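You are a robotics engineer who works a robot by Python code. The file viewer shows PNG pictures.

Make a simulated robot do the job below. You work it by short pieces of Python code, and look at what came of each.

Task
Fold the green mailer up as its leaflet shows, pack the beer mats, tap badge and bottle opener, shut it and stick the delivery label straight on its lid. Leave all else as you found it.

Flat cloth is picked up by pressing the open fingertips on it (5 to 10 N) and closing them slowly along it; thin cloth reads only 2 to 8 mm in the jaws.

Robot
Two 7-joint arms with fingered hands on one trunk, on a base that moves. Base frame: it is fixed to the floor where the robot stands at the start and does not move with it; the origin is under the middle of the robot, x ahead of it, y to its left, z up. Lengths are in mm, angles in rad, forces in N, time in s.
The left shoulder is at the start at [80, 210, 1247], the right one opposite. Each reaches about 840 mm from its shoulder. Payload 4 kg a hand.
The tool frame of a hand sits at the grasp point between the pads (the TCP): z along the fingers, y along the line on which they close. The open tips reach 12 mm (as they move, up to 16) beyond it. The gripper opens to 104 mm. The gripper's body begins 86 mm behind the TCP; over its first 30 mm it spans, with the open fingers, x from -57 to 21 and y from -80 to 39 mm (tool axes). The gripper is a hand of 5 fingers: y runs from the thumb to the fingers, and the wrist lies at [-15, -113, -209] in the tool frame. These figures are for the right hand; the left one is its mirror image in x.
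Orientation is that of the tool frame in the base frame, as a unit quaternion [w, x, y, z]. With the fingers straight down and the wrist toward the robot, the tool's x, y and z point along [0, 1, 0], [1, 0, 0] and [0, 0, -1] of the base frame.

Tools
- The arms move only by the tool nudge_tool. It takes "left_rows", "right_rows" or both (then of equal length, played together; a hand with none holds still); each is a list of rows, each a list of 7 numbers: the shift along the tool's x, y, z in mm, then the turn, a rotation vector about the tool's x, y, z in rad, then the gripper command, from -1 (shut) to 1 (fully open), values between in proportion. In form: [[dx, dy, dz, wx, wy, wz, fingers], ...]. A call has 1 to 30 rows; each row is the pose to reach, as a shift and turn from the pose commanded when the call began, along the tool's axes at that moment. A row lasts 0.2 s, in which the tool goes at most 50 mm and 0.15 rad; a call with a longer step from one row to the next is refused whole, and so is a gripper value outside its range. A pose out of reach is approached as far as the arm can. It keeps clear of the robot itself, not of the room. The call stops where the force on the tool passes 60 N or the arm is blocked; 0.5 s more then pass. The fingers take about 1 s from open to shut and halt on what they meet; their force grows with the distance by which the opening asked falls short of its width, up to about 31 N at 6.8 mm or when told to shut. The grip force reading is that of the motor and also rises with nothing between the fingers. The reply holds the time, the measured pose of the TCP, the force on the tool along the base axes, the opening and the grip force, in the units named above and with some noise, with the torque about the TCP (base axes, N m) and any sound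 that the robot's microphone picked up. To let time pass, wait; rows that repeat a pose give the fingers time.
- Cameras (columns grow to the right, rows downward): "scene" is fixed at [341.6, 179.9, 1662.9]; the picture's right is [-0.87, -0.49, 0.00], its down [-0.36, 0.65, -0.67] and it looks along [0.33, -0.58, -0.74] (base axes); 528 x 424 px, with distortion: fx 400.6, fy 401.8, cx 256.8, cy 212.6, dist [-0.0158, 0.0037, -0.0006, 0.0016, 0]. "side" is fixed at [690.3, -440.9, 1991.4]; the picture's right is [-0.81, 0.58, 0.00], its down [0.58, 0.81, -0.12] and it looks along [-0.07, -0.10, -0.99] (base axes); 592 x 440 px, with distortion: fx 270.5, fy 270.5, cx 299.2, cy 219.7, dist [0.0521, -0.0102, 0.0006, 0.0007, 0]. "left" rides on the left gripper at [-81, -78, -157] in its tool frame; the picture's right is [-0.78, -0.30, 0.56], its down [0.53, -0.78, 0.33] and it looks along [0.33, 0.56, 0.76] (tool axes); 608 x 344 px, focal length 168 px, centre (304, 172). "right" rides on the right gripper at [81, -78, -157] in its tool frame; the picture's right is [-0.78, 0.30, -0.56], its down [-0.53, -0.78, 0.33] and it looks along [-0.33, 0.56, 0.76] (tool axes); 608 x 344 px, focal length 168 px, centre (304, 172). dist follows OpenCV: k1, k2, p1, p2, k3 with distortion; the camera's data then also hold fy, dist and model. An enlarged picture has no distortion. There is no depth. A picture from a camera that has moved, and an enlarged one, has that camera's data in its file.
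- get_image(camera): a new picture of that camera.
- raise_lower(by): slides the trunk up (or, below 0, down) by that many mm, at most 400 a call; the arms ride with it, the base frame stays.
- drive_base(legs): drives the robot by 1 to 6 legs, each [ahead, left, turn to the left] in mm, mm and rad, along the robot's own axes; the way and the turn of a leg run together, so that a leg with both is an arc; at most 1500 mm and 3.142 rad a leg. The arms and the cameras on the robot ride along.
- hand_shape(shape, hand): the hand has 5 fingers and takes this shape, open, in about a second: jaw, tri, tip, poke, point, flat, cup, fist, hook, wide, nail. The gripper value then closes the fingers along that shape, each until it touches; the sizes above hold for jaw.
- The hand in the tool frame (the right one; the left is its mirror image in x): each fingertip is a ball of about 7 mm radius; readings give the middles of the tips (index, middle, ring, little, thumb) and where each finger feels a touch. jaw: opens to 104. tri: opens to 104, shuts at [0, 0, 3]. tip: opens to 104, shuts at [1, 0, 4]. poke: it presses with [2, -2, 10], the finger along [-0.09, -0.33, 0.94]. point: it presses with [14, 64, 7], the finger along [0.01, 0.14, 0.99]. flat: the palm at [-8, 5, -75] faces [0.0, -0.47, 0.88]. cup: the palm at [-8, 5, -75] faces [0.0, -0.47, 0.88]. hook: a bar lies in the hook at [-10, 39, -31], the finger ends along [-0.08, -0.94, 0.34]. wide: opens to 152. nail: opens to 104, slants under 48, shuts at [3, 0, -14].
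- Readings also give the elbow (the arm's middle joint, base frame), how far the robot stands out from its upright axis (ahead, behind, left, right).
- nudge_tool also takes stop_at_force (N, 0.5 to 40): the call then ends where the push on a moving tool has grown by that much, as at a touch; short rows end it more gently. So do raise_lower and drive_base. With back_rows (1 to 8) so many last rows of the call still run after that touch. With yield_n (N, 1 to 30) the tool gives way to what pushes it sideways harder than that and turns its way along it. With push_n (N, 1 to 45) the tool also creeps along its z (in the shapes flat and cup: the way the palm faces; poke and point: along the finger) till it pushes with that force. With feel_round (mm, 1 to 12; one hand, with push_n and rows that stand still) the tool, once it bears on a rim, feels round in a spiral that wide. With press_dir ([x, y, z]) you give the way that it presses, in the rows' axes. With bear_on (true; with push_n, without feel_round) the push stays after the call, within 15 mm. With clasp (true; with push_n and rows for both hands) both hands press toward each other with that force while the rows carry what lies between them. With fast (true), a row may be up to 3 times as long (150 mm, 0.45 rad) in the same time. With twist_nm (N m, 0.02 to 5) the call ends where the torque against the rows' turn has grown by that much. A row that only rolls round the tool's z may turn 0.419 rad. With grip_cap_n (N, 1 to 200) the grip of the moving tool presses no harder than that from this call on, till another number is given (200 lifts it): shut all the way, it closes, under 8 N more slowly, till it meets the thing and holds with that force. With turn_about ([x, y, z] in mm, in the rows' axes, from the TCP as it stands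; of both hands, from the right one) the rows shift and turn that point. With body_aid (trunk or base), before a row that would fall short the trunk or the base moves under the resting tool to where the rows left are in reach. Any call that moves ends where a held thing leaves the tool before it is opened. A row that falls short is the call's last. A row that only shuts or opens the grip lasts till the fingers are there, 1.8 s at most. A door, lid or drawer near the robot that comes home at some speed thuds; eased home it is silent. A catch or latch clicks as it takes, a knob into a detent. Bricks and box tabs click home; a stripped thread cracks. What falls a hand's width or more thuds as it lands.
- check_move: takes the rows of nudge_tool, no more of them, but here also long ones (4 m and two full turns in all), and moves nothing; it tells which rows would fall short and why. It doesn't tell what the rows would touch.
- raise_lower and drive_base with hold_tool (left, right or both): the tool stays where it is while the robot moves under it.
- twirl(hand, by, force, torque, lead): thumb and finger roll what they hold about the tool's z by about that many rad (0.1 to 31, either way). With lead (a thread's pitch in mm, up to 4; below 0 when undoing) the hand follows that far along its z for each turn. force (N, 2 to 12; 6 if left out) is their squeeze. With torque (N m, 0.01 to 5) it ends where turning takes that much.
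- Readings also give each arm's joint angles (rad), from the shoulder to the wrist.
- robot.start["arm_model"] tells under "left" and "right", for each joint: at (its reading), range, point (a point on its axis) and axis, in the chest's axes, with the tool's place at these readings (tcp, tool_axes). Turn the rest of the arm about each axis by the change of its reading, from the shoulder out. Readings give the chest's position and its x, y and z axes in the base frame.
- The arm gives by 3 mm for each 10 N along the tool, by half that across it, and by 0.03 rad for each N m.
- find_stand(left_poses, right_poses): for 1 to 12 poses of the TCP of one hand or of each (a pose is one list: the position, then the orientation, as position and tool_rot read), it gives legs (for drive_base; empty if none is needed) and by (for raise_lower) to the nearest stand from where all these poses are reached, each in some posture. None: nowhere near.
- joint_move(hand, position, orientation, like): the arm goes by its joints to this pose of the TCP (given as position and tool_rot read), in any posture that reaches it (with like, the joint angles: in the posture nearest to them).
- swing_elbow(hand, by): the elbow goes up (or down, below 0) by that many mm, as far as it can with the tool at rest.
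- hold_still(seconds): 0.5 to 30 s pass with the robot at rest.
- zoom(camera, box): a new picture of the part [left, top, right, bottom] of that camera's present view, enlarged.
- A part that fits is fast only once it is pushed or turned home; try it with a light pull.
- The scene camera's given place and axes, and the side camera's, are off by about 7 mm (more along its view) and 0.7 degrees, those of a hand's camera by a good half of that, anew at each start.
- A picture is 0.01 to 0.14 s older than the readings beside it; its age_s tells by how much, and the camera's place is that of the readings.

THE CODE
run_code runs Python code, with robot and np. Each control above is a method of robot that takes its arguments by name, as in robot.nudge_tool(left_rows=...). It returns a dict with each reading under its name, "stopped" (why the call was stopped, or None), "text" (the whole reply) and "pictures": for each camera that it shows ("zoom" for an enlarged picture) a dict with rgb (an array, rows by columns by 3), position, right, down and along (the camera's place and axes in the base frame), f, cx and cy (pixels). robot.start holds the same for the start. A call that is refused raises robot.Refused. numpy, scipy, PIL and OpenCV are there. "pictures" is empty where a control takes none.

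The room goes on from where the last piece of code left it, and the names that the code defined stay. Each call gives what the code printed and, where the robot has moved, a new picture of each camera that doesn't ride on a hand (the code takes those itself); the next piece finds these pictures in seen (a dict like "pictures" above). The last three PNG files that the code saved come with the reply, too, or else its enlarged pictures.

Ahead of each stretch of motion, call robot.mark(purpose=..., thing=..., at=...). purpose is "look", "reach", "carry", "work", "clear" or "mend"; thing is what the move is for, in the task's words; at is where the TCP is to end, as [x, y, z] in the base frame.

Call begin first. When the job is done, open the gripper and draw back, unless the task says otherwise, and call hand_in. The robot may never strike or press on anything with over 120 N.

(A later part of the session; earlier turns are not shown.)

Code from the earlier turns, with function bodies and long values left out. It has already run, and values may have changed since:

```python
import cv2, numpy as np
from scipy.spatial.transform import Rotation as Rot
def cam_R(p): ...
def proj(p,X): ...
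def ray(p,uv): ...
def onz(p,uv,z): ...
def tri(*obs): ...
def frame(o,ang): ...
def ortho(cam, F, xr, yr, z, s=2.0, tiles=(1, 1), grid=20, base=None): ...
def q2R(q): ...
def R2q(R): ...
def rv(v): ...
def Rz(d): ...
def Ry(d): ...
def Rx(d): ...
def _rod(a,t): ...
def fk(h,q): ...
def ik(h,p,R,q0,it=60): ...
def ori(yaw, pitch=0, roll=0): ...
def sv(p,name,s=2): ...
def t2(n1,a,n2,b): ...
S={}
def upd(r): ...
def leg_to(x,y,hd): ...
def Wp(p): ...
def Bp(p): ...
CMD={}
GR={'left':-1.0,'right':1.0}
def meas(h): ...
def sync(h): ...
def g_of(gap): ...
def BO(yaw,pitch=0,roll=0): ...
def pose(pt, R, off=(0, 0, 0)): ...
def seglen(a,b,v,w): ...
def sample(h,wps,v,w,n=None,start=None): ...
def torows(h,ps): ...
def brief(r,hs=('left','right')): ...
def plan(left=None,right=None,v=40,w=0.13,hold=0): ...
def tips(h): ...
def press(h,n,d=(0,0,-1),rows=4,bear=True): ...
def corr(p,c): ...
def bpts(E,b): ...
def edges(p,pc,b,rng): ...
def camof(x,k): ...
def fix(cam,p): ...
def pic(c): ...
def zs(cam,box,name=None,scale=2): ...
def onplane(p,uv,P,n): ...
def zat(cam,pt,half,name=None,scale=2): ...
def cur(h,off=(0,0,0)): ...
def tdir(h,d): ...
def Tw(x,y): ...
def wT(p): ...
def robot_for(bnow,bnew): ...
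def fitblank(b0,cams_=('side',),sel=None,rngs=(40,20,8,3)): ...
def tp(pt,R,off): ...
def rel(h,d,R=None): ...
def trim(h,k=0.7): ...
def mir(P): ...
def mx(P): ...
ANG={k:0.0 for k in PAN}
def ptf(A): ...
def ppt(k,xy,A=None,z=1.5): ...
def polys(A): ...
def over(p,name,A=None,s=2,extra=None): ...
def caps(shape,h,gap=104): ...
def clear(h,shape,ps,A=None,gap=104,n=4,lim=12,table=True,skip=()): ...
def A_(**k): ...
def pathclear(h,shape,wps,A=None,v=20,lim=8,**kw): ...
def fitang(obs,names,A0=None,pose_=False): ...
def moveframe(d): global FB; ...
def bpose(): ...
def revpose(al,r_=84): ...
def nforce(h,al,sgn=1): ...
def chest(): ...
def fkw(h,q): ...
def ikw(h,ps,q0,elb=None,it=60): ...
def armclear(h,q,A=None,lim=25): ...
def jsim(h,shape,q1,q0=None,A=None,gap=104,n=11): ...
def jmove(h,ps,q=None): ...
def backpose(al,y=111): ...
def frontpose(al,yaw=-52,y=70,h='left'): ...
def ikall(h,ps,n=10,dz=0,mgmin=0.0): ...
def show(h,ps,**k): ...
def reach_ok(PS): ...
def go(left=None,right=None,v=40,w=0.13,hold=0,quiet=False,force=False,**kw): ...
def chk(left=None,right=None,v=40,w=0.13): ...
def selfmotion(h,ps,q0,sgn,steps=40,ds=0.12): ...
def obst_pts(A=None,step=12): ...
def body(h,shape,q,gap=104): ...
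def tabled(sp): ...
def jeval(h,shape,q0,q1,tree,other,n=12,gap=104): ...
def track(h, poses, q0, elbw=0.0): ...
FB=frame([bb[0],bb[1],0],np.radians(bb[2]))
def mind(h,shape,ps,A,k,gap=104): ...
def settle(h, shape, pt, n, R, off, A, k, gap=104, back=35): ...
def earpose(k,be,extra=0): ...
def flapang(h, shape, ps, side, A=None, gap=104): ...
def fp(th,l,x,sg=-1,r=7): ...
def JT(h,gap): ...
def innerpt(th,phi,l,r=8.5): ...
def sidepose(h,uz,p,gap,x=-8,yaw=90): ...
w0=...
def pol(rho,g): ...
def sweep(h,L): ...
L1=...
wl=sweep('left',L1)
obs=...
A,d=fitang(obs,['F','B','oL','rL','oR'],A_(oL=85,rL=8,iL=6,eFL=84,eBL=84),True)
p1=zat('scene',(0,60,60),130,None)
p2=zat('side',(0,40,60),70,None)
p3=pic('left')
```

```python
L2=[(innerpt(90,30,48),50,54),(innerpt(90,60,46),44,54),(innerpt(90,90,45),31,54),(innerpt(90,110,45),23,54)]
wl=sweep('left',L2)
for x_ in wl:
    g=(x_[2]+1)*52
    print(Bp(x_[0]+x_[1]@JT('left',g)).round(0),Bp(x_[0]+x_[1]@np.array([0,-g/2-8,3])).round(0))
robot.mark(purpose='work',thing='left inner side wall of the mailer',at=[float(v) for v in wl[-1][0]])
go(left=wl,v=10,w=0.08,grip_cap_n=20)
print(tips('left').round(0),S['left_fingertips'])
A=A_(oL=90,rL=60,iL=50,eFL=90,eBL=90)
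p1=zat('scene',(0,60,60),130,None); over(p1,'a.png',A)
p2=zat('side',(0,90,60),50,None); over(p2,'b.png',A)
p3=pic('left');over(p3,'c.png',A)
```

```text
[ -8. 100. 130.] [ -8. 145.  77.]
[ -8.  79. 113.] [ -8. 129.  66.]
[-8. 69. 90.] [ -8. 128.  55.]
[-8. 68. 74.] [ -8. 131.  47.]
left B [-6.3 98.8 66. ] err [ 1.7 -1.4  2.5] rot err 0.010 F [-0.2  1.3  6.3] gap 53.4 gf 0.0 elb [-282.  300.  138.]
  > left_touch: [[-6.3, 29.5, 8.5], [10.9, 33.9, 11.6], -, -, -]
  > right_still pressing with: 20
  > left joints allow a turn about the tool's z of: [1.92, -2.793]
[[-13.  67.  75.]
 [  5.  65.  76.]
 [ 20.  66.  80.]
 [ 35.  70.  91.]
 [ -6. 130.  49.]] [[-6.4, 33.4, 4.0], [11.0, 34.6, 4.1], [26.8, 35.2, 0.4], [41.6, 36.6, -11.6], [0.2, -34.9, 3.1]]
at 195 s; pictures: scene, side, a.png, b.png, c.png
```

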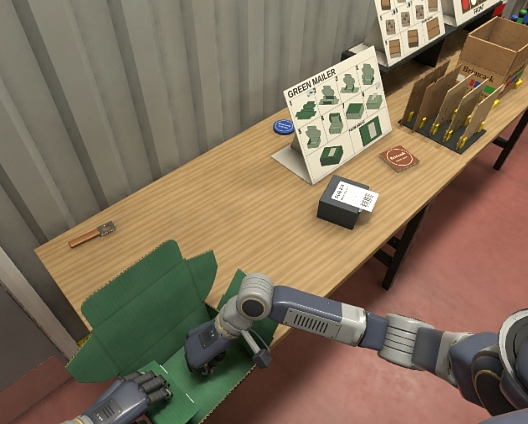

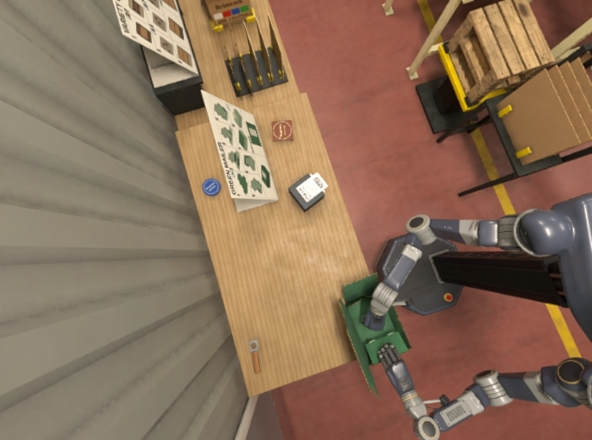

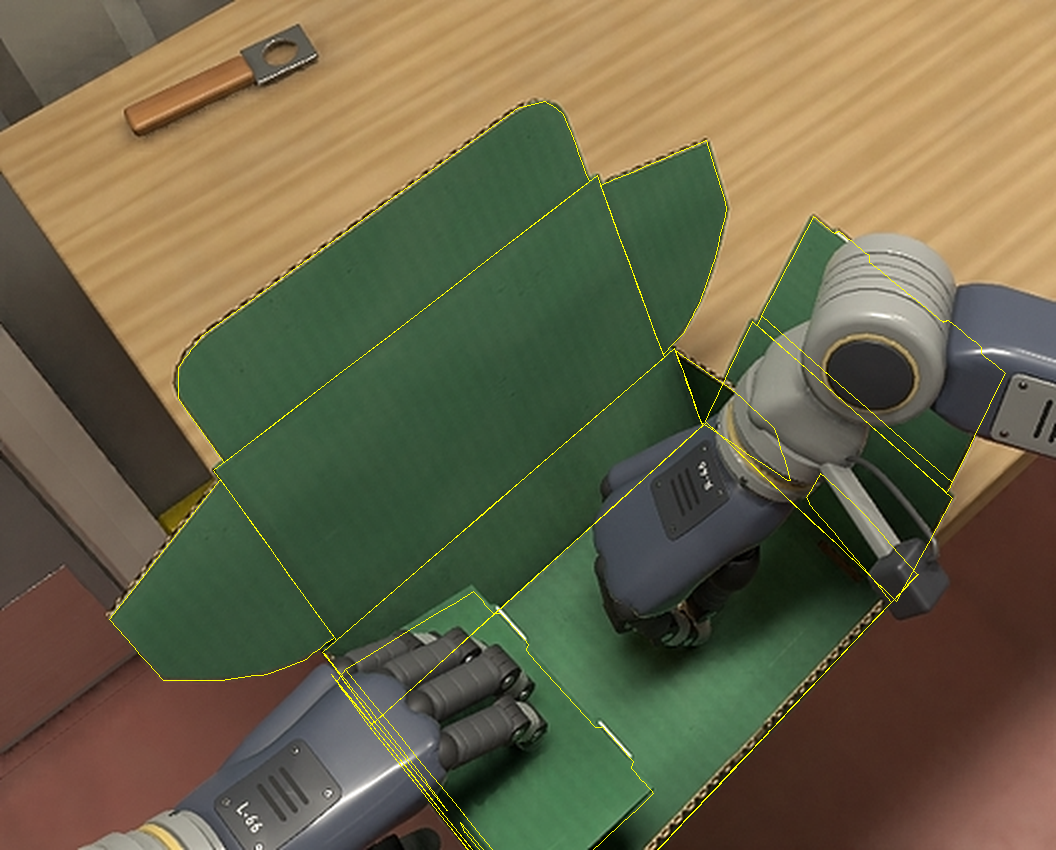

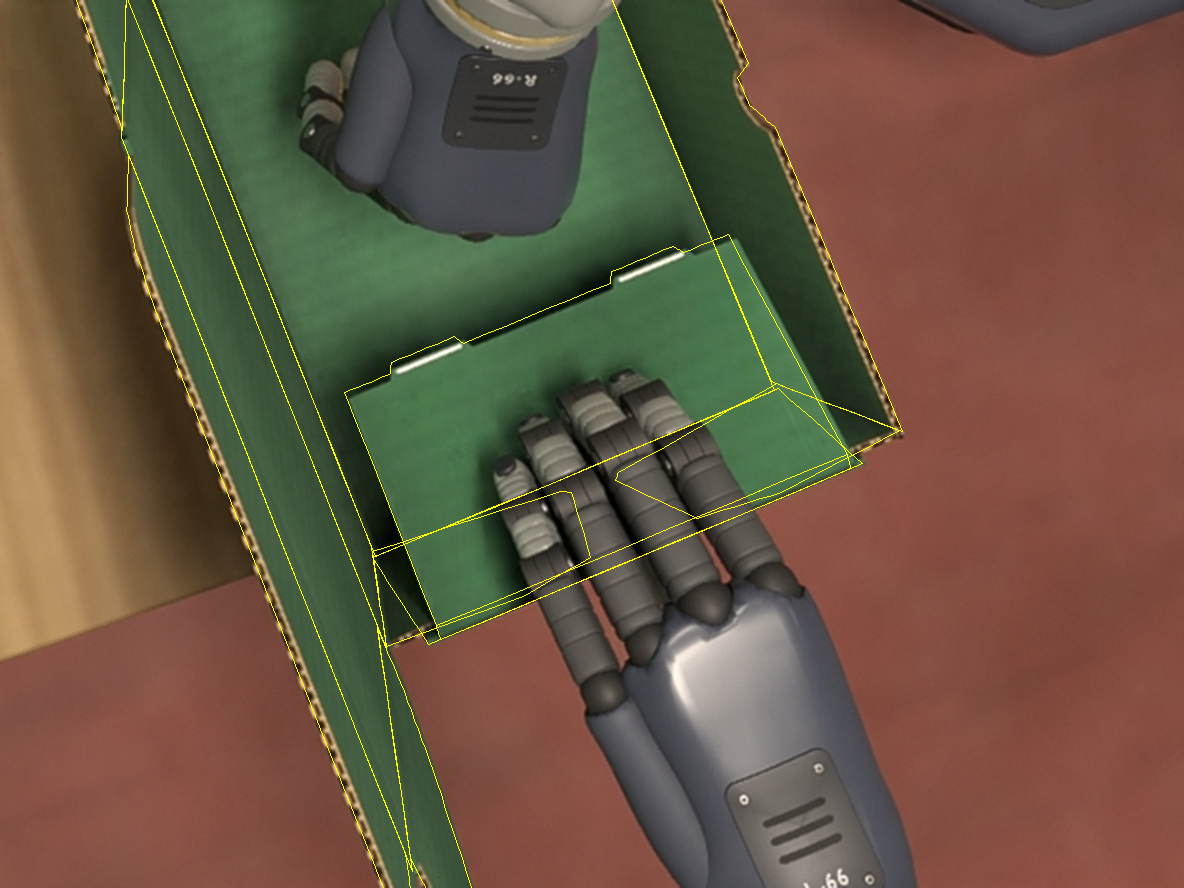

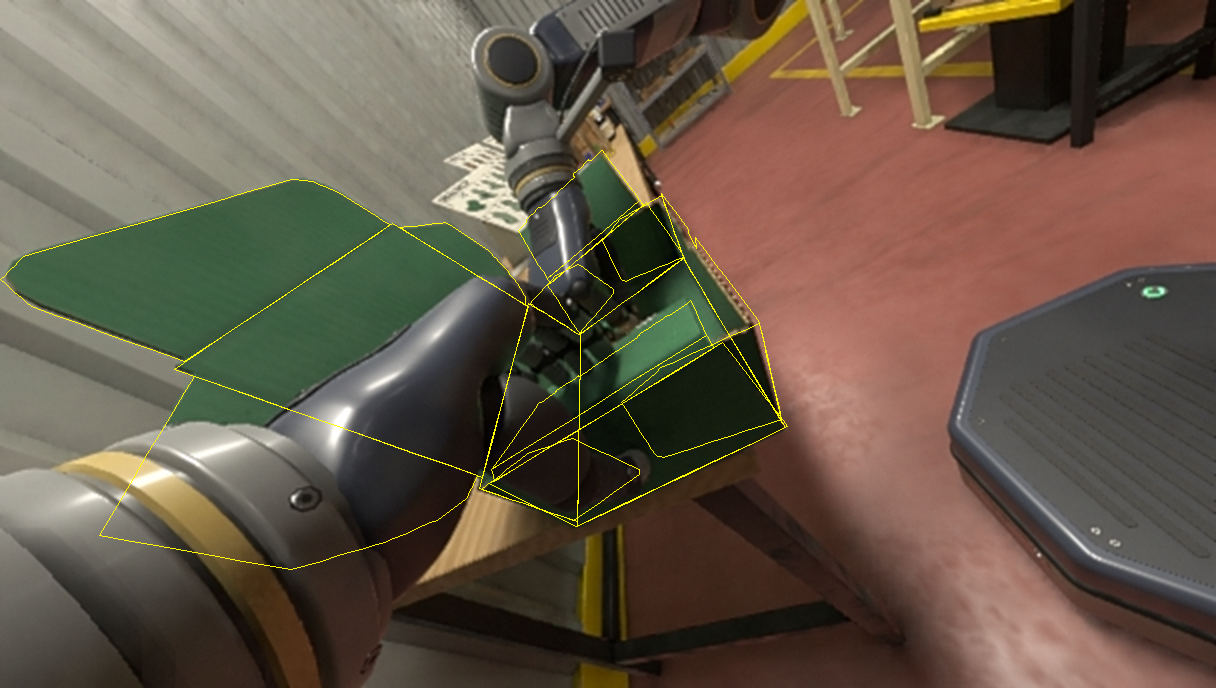

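```python
from scipy.optimize import brentq
def rollrows(h,gs,l=45,ut=9.0,x=-8):
    out=[]
    pf=lambda ph: float(np.interp(ph,[110,140,165,200],[23,7,0,0]))
    for g in gs:
        f=lambda ph: innerpt(90,ph,l)[0]+(g+15)*np.cos(np.radians(pf(ph)))-ut
        ph=brentq(f,112,200) if f(112)*f(200)<0 else 112
        out.append(sidepose(h,innerpt(90,ph,l),pf(ph),g,x));print(g,round(ph),end='; ')
    return out
def rows_go(h,ps,**kw):
    r=upd(robot.nudge_tool(**{h+'_rows':torows(h,ps)},**kw));CMD[h]=(ps[-1][0],ps[-1][1]);GR[h]=ps[-1][2];brief(r,(h,));return r
ps=rollrows('left',[50,46.5,43,39.5,36,32,28,24,20,16,12,8])
pr=[(CMD['left'][0],CMD['left'][1],0)]+ps
print([ (round(np.linalg.norm(b[0]-a[0]),1),round(np.linalg.norm(Rot.from_matrix(a[1].T@b[1]).as_rotvec()),2)) for a,b in zip(pr,pr[1:])])
robot.mark(purpose='work',thing='left inner side wall of the mailer',at=[float(v) for v in ps[-1][0]])
r=rows_go('left',ps+[ps[-1]],grip_cap_n=22)
print(r['text'][:1500])
print(tips('left').round(0))
A=A_(oL=90,rL=90,iL=90,eFL=90,eBL=90)
p1=zat('scene',(0,60,60),130,None); over(p1,'a.png',A)
p2=zat('side',(0,90,60),50,None); over(p2,'b.png',A)
p3=pic('right');over(p3,'c.png',A)
```

```text
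50 112; 46.5 119; 43 127; 39.5 134; 36 141; 32 148; 28 154; 24 160; 20 166; 16 172; 12 177; 8 182; [(np.float64(1.5), np.float64(0.02)), (np.float64(3.3), np.float64(0.07)), (np.float64(3.7), np.float64(0.07)), (np.float64(3.3), np.float64(0.07)), (np.float64(3.1), np.float64(0.06)), (np.float64(3.9), np.float64(0.03)), (np.float64(3.4), np.float64(0.03)), (np.float64(3.0), np.float64(0.03)), (np.float64(2.8), np.float64(0.02)), (np.float64(2.8), np.float64(0.0)), (np.float64(2.5), np.float64(0.0)), (np.float64(2.3), np.float64(0.0))]
left B [ -7.  107.   64.9] err [ 1.  -8.5 29.8] rot err 0.102 F [-2.  -9.4 57.4] gap 55.1 gf 5.3 elb [-267.  303.  148.]
  > left_touch: [[-9.1, 42.1, 9.9], [7.1, 41.3, 9.1], [31.7, 36.1, 7.0], -, -]
  > right_still pressing with: 20
  > left joints allow a turn about the tool's z of: [2.094, -2.793]
t: 197.4
left_position: [628.4, 83.4, 845.2]
left_tool_rot: [0.049, 0.991, -0.124, 0.014]
left_force: [-4.2, -8.6, 57.4]
left_torque: [-2.41, 0.32, -0.11]
left_finger_gap: 55.1
left_grasp_force: 5.3
left_shape: jaw
left_fingertips: [[-6.0, 41.1, 2.6], [11.1, 42.1, 0.9], [27.5, 36.0, -0.6], [42.1, 31.3, -12.1], [-0.4, -27.1, 2.7]]
left_touch: [[-9.1, 42.1, 9.9], [7.1, 41.3, 9.1], [31.7, 36.1, 7.0], -, -]
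left_joint angles: [0.579, 0.648, -0.691, 1.386, 1.138, -1.651, -1.243]
left_elbow: [423.8, 336.9, 928.1]
right_position: [592.4, -55.2, 793.4]
right_tool_rot: [0.013, 0.325, 0.946, 0.005]
right_force: [8.0, -2.5, 18.7]
right_still pressing with: 20
right_torque: [-0.01, -0.08, -0.03]
right_finger_gap: 0.2
right_grasp_force: 30.9
right_shape: jaw
right_fingertips: [[6.5, -0.1, 1.9], [-8.2, 2.9, 3.2], [-28.2, 4.1, 0.1], [-43.0, 6.3, -11.7], [0.3, 3.5, -0.1]]
right_joint angles: [0.41, 0.627, -0.991, 1.396, 0.904, -1.206, -0.672]
right_elbow: [256.8, -242.6, 928.0]
left joints allow a turn about the tool's z of: [2.094, -2.793]
trunk travel left (down, up): [-554.0, 286.0]
robot x, y, heading: [125.8, 105.4, -0.298]
stands out: [557.0, 270.0, 373.0, 367.0]
chest position: [121.6, 100.8, 1179.6]
chest axes: [[0.9553, -0.2955, 0.004], [0.2955, 0.9554, 0.0022], [-0.0044, -0.001, 1.0]]
[[-13.  66.  66.]
 [  4.  65.  68.]
 [ 20.  71.  70.]
 [ 34.  77.  82.]
 [ -7. 134.  60.]]
at 199 s; pictures: scene, side, a.png, b.png, c.png
```

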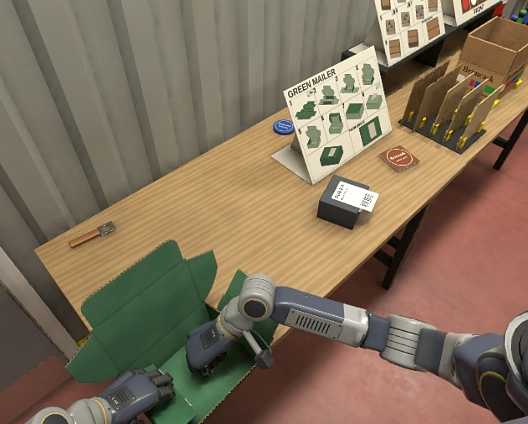

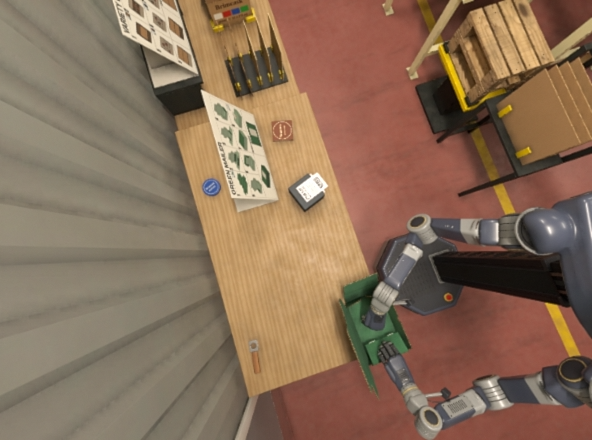

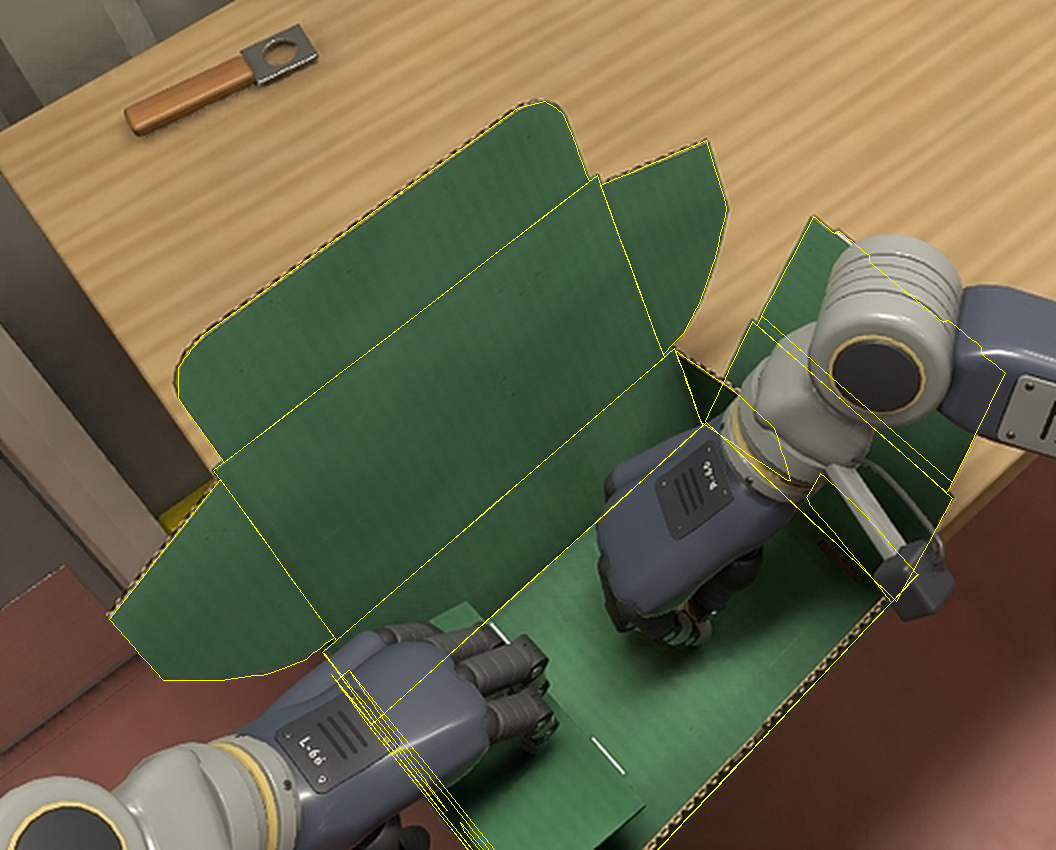

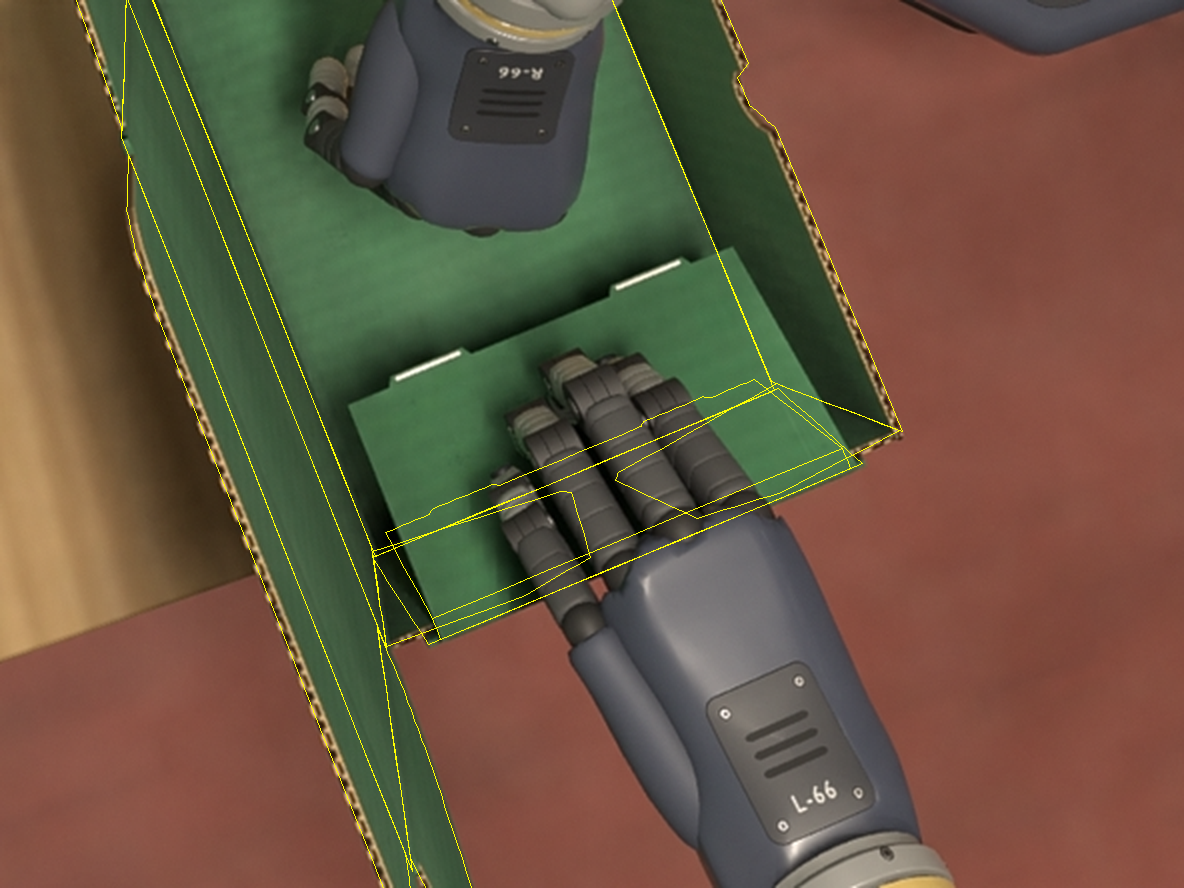

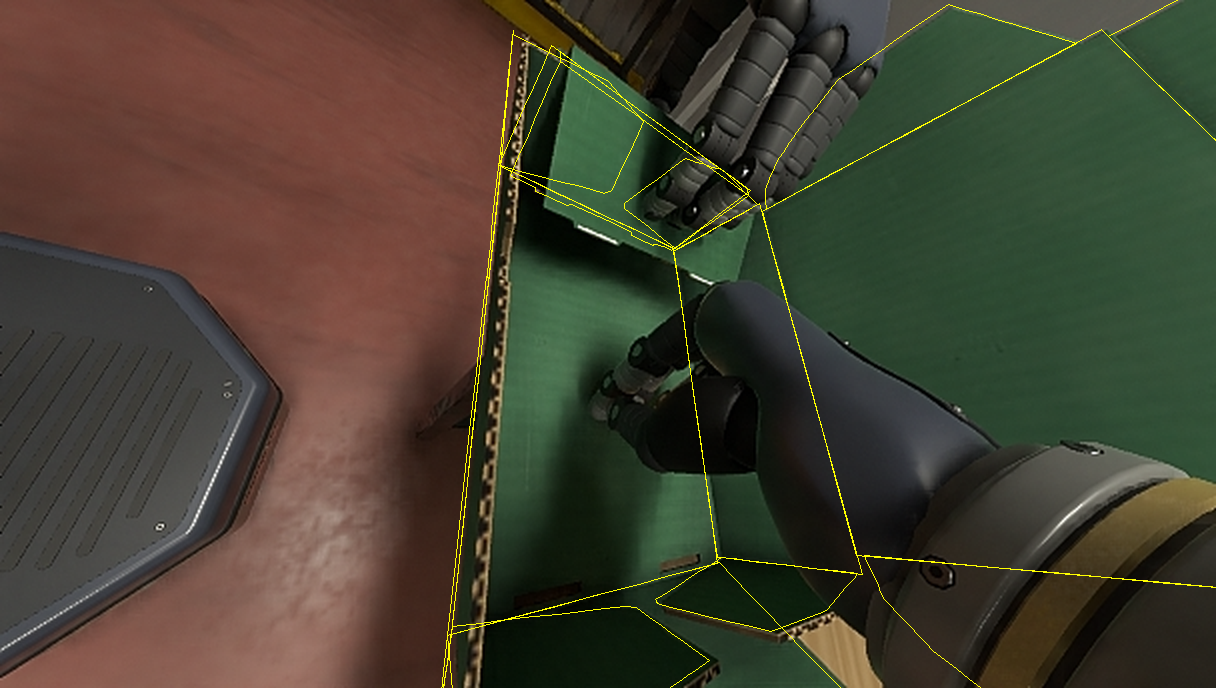

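```python
pa=zs('right',[250,5,400,150],'a.png')
pb=zat('left',(-60,112,70),50,'b.png')
pc=zat('side',(0,112,70),28,'c.png')
```

```text
at 203 s; pictures: a.png, b.png, c.png
```

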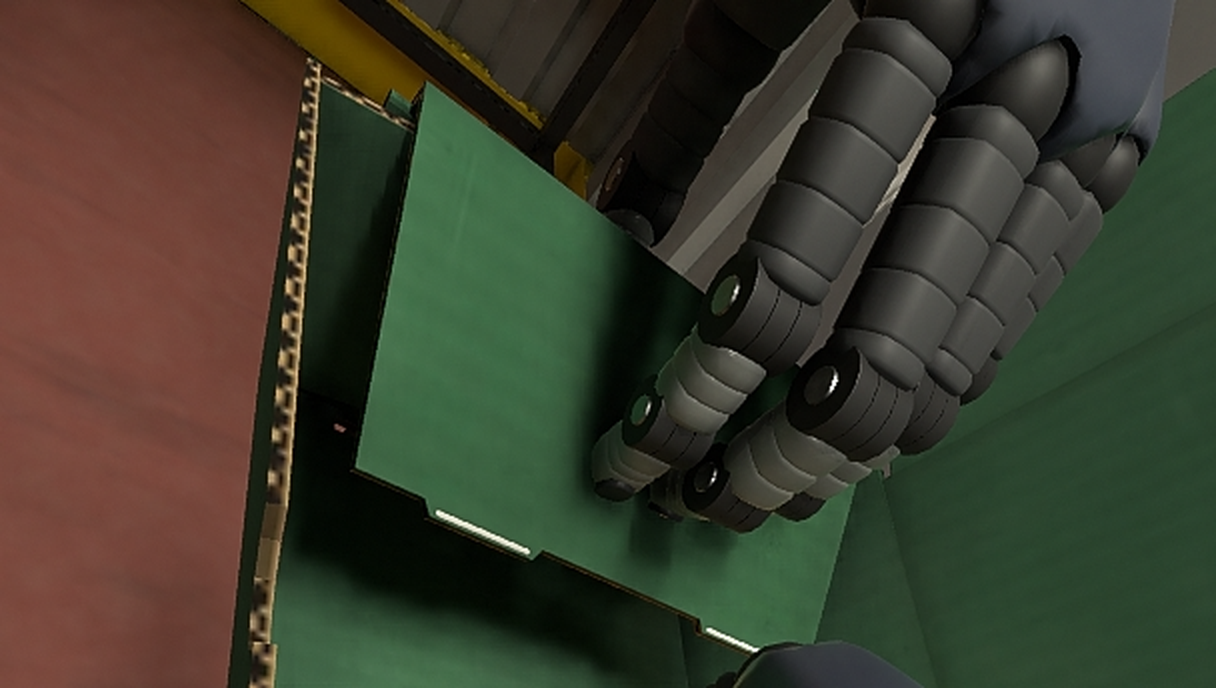

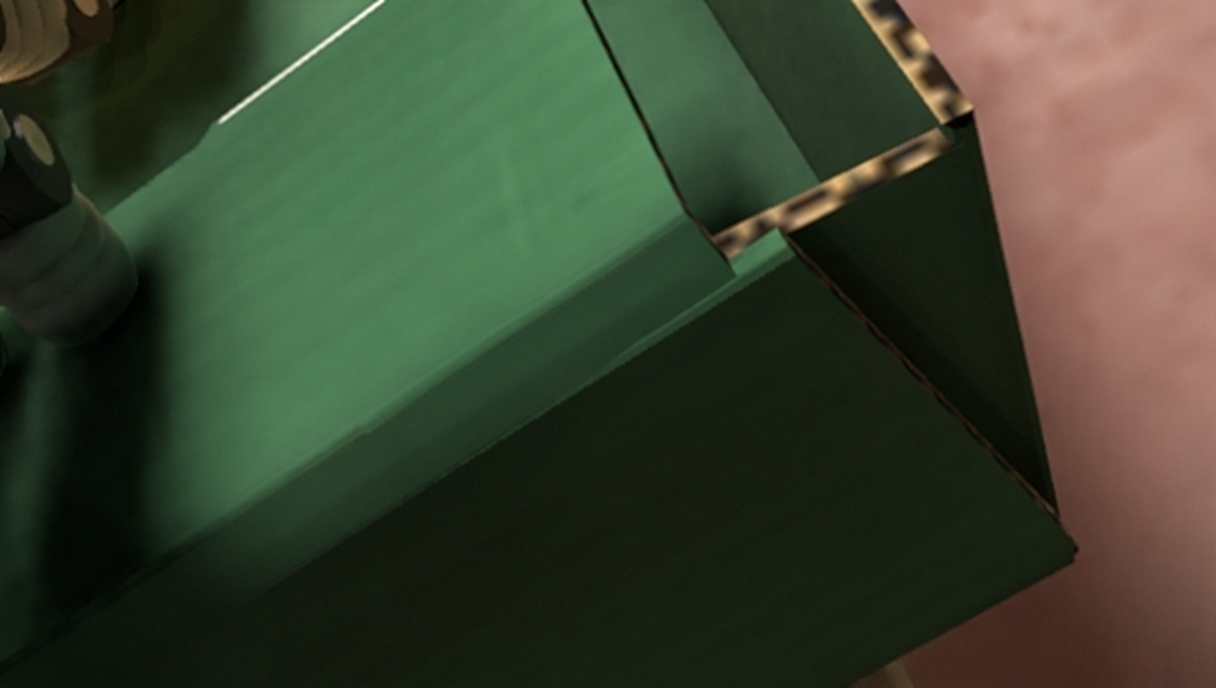

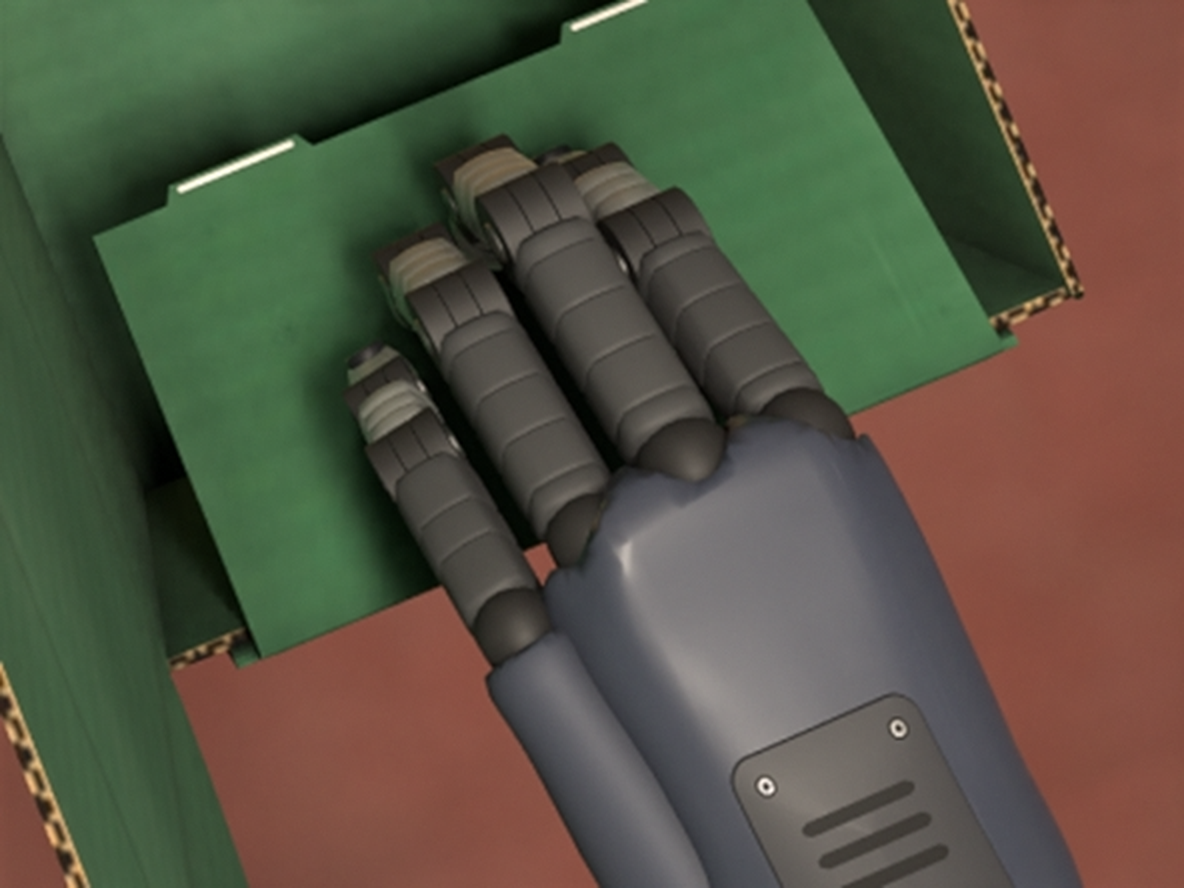

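```python
tgt=sidepose('left',innerpt(90,108,45),13,47,-8)
print(Bp(tgt[0]+tgt[1]@np.array([0,-47/2-8,3])).round(1))
robot.mark(purpose='mend',thing='left inner side wall of the mailer',at=[float(v) for v in tgt[0]])
ps=sample('left',[tgt],9,0.08);ps=[(p,R,tgt[2]) for p,R,g in ps]
r=rows_go('left',ps+[ps[-1]]*2,grip_cap_n=200)
print(tips('left').round(0),S['left_fingertips'],S.get('left_touch'),S['right_force'])
A=A_(oL=90,rL=25,iL=85,eFL=90,eBL=90)
p1=zat('scene',(0,60,60),130,None); over(p1,'a.png',A)
pb=zat('left',(-60,112,70),50,None);over(pb,'b.png',A)
pa=zs('right',[250,5,400,150]);over(pa,'c.png',A)
```

```text
[ -8.  127.9  61.8]
left B [-8.5 98.3 71. ] err [-0.5  0.4 -0.8] rot err 0.008 F [-0.5  0.1  1.4] gap 48.1 gf 0.0 elb [-271.  295.  143.]
  > left_mean force: [0.04, -0.05, 0.69]
  > left_touch: [-, [9.9, 30.0, 12.4], -, -, -]
  > right_mean force: [-1.23, -4.29, 20.7]
  > right_still pressing with: 20
  > left joints allow a turn about the tool's z of: [2.094, -2.618]
[[-15.  69.  73.]
 [  3.  67.  75.]
 [ 18.  67.  78.]
 [ 34.  68.  90.]
 [ -8. 129.  62.]] [[-5.9, 29.5, 4.5], [11.5, 31.5, 3.2], [26.5, 32.3, 0.2], [42.5, 33.4, -11.8], [0.2, -31.6, 1.6]] [None, [9.9, 30.0, 12.4], None, None, None] [-1.3, -3.1, 20.0]
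at 205 s; pictures: scene, side, a.png, b.png, c.png
```

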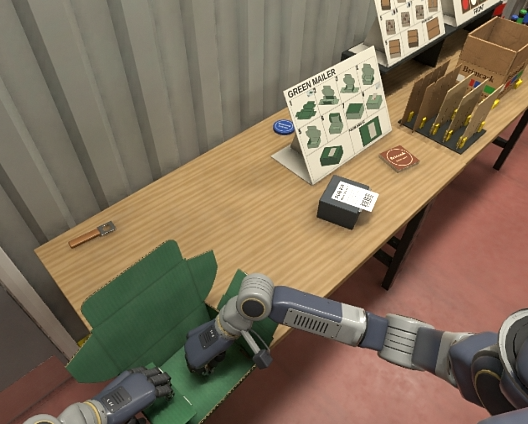

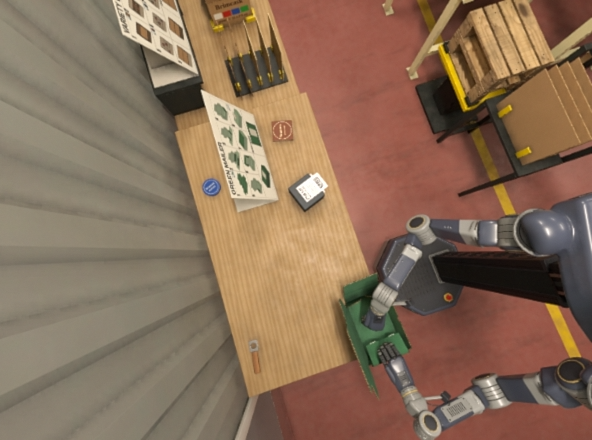

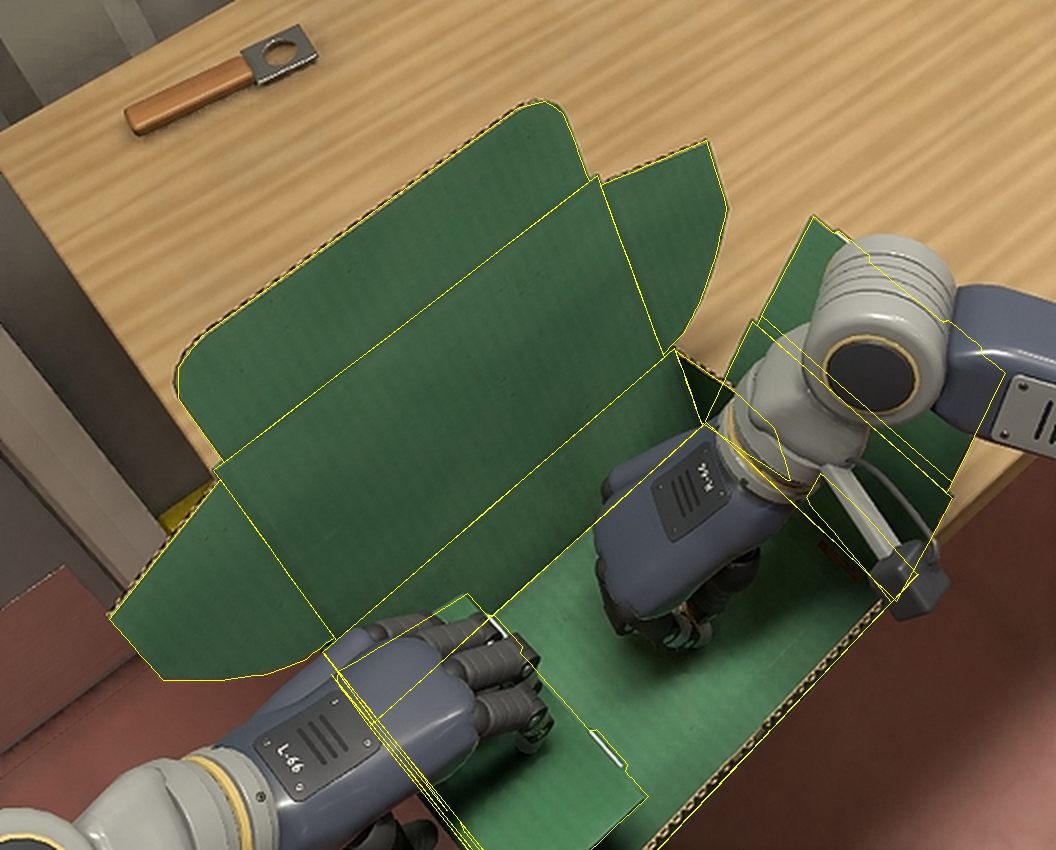

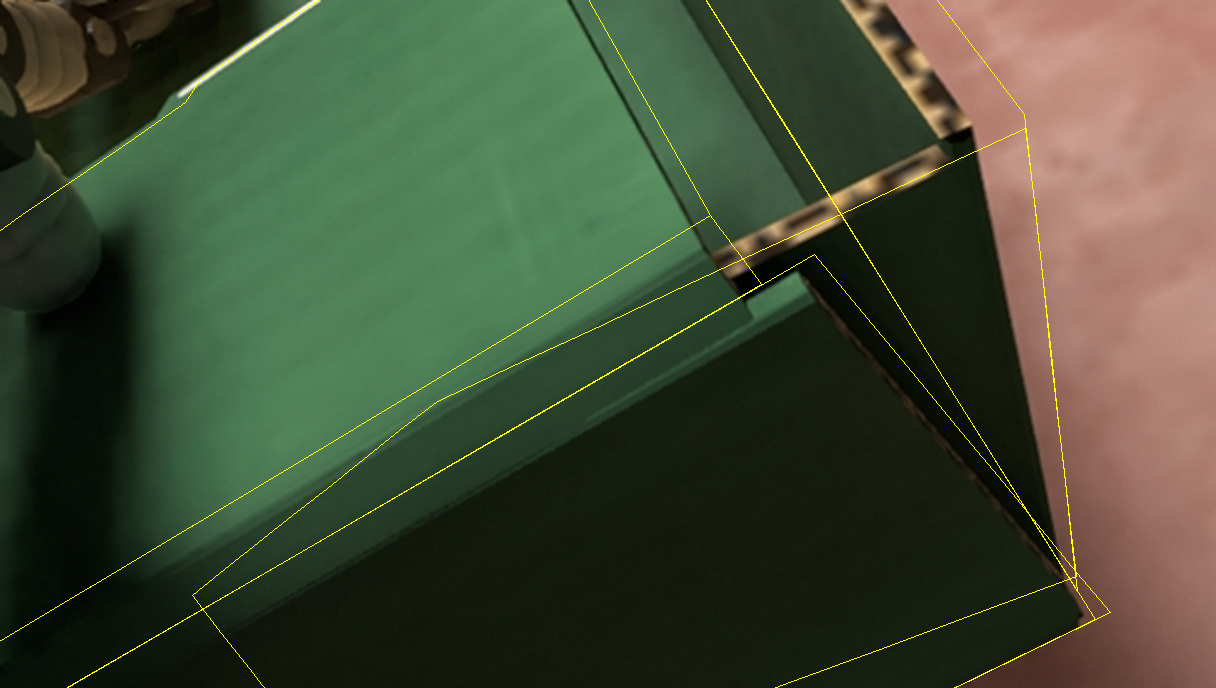

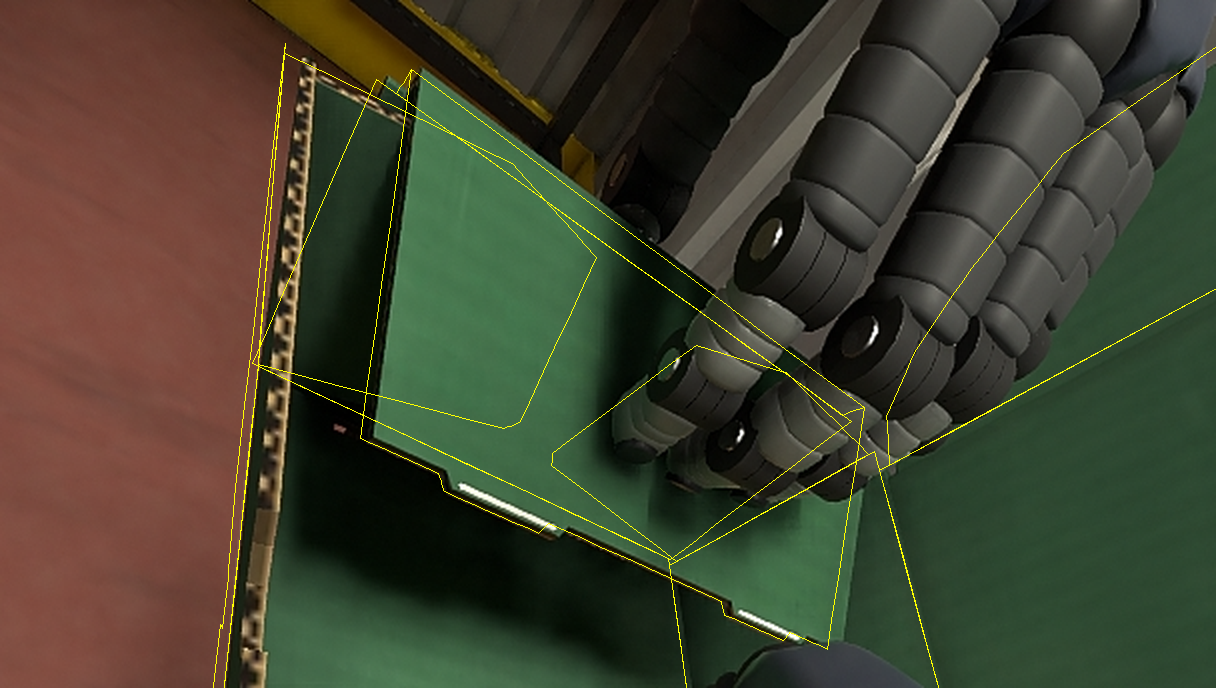

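```python
ANG.update(oL=88,rL=28,iL=83,eFL=90,eBL=90,eFR=87,eBR=85)
def earpinch(k,d,hh,A,roll,gap,dz=0,yaw=90):
    xy=((76.8+hh) if k[1]=='B' else -(76.3+hh), -(115.3+d) if k[2]=='R' else 115.3+d)
    q=ppt(k,xy,A)+[0,0,dz];ps=pose(q,BO(yaw,0,roll),(0,0,3));return (ps[0],ps[1],g_of(gap))
pB0=earpinch('eBR',60,48,ANG,0,26);pB1=earpinch('eBR',60,48,A_(B=91.5),-12.5,0)
AF=A_(B=87)
pF0=earpinch('eFR',55,50,AF,-12,26);pF1=earpinch('eFR',55,50,A_(B=87,F=90),2,0)
wr=[(*pose((-2,-48,70),BO(72,0)),-0.8),(*pose((12,-85,108),BO(84,0)),g_of(26)),earpinch('eBR',60,48,ANG,0,26,dz=42),pB0]
for x_ in sample('right',wr,12,0.13):
    s_=clear('right','jaw',x_,gap=(x_[2]+1)*52,lim=9)
    if s_: print(Bp(x_[0]).round(0),s_)
for nm,p_,A in(('B0',pB0,ANG),('B1',pB1,A_(B=91.5)),('F0',pF0,AF),('F1',pF1,A_(B=87,F=90))):
    print(nm,Bp(p_[0]).round(1),clear('right','jaw',p_,A,gap=max(3,(p_[2]+1)*52),lim=15,n=5))
chk(right=wr+[pB1,pF0,pF1])
pr_=pic('right');over(pr_,'a.png')
p2=zat('side',(0,-100,60),45,None); over(p2,'b.png')
```

```text
[ -8. -35.  21.] base:7(mid2)
[  27. -121.   63.] oR:6(th2) eBR:8(lit2)
B0 [  27.2 -120.5   62.9] oR:6(th2) eBR:8(lit2) B:12(lit2) rR:12(th2) lid:13(lit2)
B1 [  15.1 -120.5   50.8] eBR:-3(lit2) oR:9(th2) B:12(lit2) lid:13(lit2) wR:13(lit2)
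F0 [ -36.1 -118.2   66.5] eFR:10(th2) oR:10(th2) rR:14(th2)
F1 [ -21.3 -118.2   54.5] eFR:-1(th2) eBR:2(lit2) oR:13(th2)
OK
at 205 s; pictures: scene, side, a.png, b.png
```

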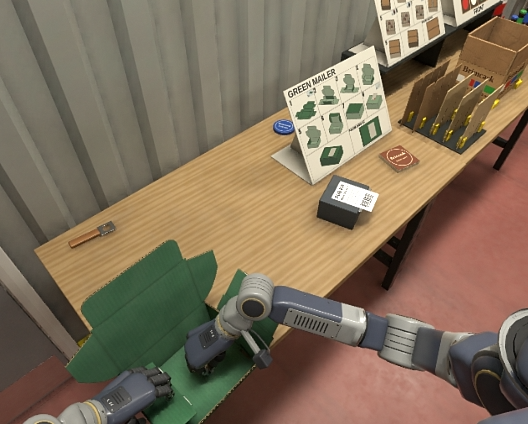

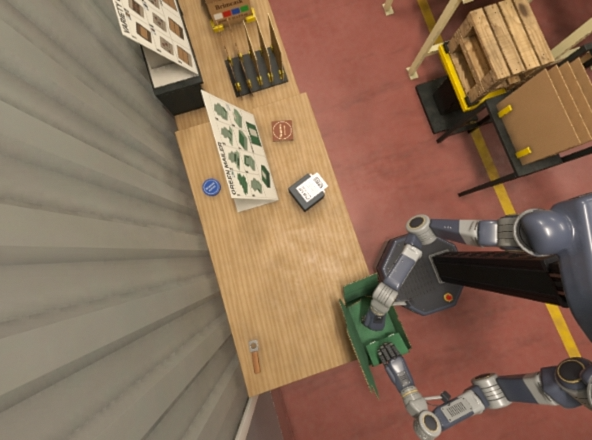

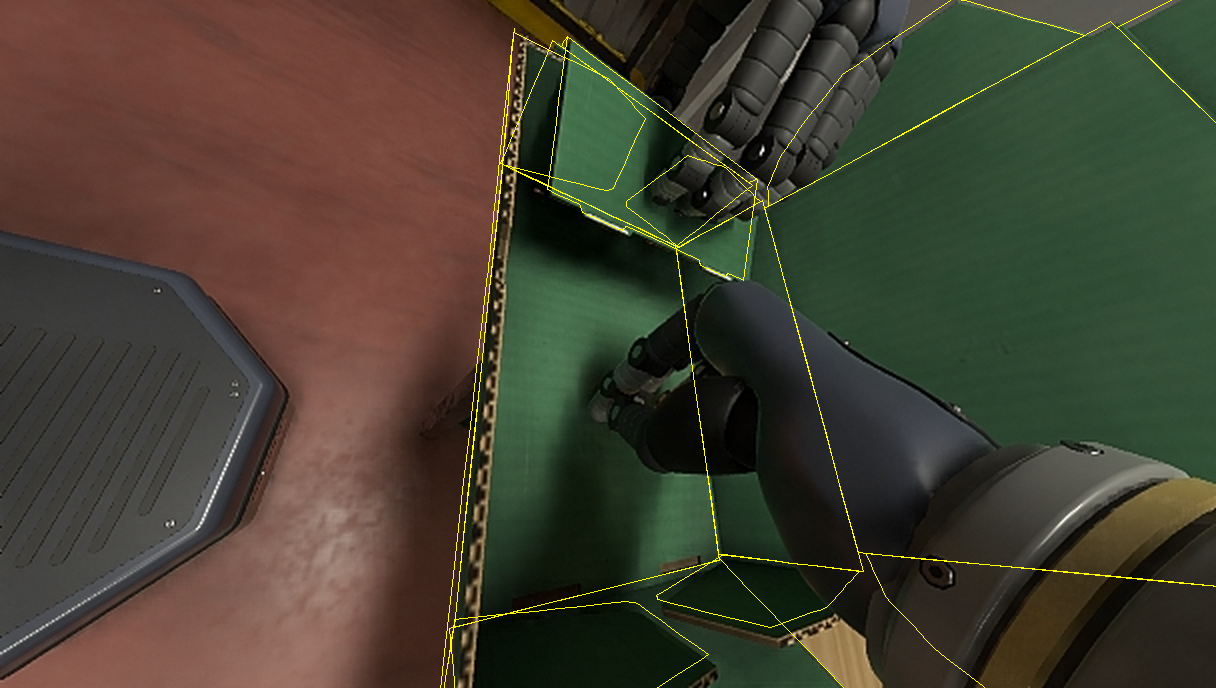

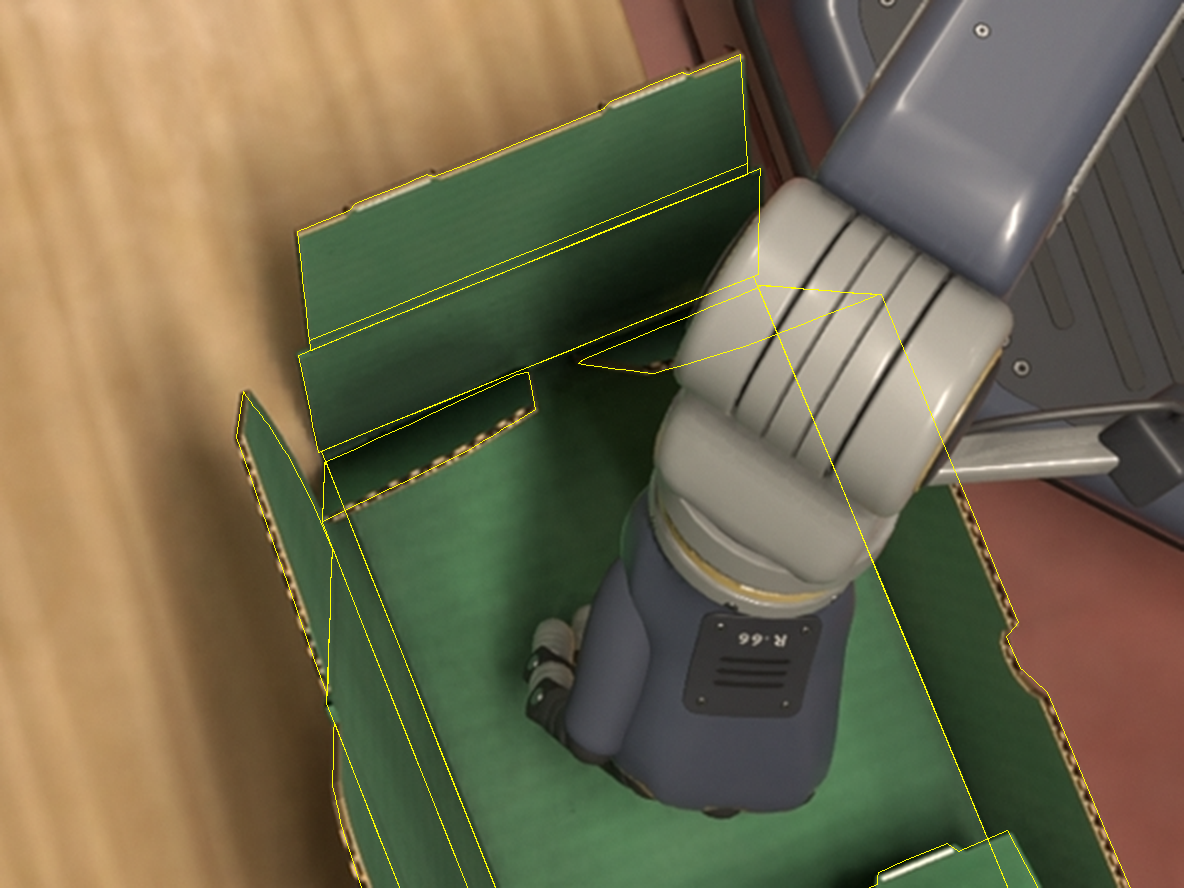

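```python
robot.mark(purpose='mend',thing='back right ear of the mailer',at=[float(v) for v in pB0[0]])
go(right=wr[:3],v=25)
trim('right',0.9)
go(right=[pB0],v=20)
print(tips('right').round(0))
go(right=[(pB0[0],pB0[1],-1)],hold=1,grip_cap_n=16)
print(tips('right').round(0),S['right_fingertips'])
pr_=pic('right');over(pr_,'a.png')
p1=zat('scene',(0,-20,60),130,None); over(p1,'b.png')
```

```text
right B [  27.3 -123.7   98.4] err [ 0.1 -3.1 -6.5] rot err 0.007 F [0.3 0.1 0.1] gap 26.9 gf 0.0 elb [-229. -339.  214.]
  > left_touch: [-, [11.7, 29.0, 12.4], -, -, -]
  > right joints allow a turn about the tool's z of: [4.538, -1.745]
right B [  25.5 -120.3   62.4] err [-1.7  0.2 -0.5] rot err 0.006 F [-0.5 -0.8  0.5] gap 26.9 gf 0.1 elb [-238. -330.  203.]
  > left_touch: [-, [10.9, 29.1, 11.1], -, -, -]
  > right joints allow a turn about the tool's z of: [2.793, -1.745]
[[  20. -101.   58.]
 [  37. -101.   58.]
 [  54. -100.   62.]
 [  66.  -98.   75.]
 [  25. -142.   59.]]
right B [  25.5 -120.    62.6] err [-1.7  0.5 -0.3] rot err 0.004 F [-0.4  1.1 -0.6] gap 0.7 gf 16.1 elb [-238. -330.  203.]
  > left_mean force: [0.1, -0.17, 1.08]
  > left_touch: [-, [12.5, 29.3, 11.9], -, -, -]
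  > right_mean force: [-0.03, 0.37, 0.0]
  > right_touch: [[4.8, 0.7, 3.5], [-9.4, 0.9, 2.8], [-26.4, 0.1, 0.1], [-43.0, 0.0, -12.2], [-0.2, -2.1, 3.2]]
  > right joints allow a turn about the tool's z of: [2.793, -1.745]
[[  20. -115.   60.]
 [  36. -114.   59.]
 [  52. -115.   62.]
 [  68. -115.   74.]
 [  25. -127.   60.]] [[5.5, 4.9, 2.3], [-10.6, 6.0, 3.3], [-27.0, 4.9, 0.2], [-42.8, 5.0, -11.6], [0.2, -7.0, 3.0]]
at 210 s; pictures: scene, side, a.png, b.png
```

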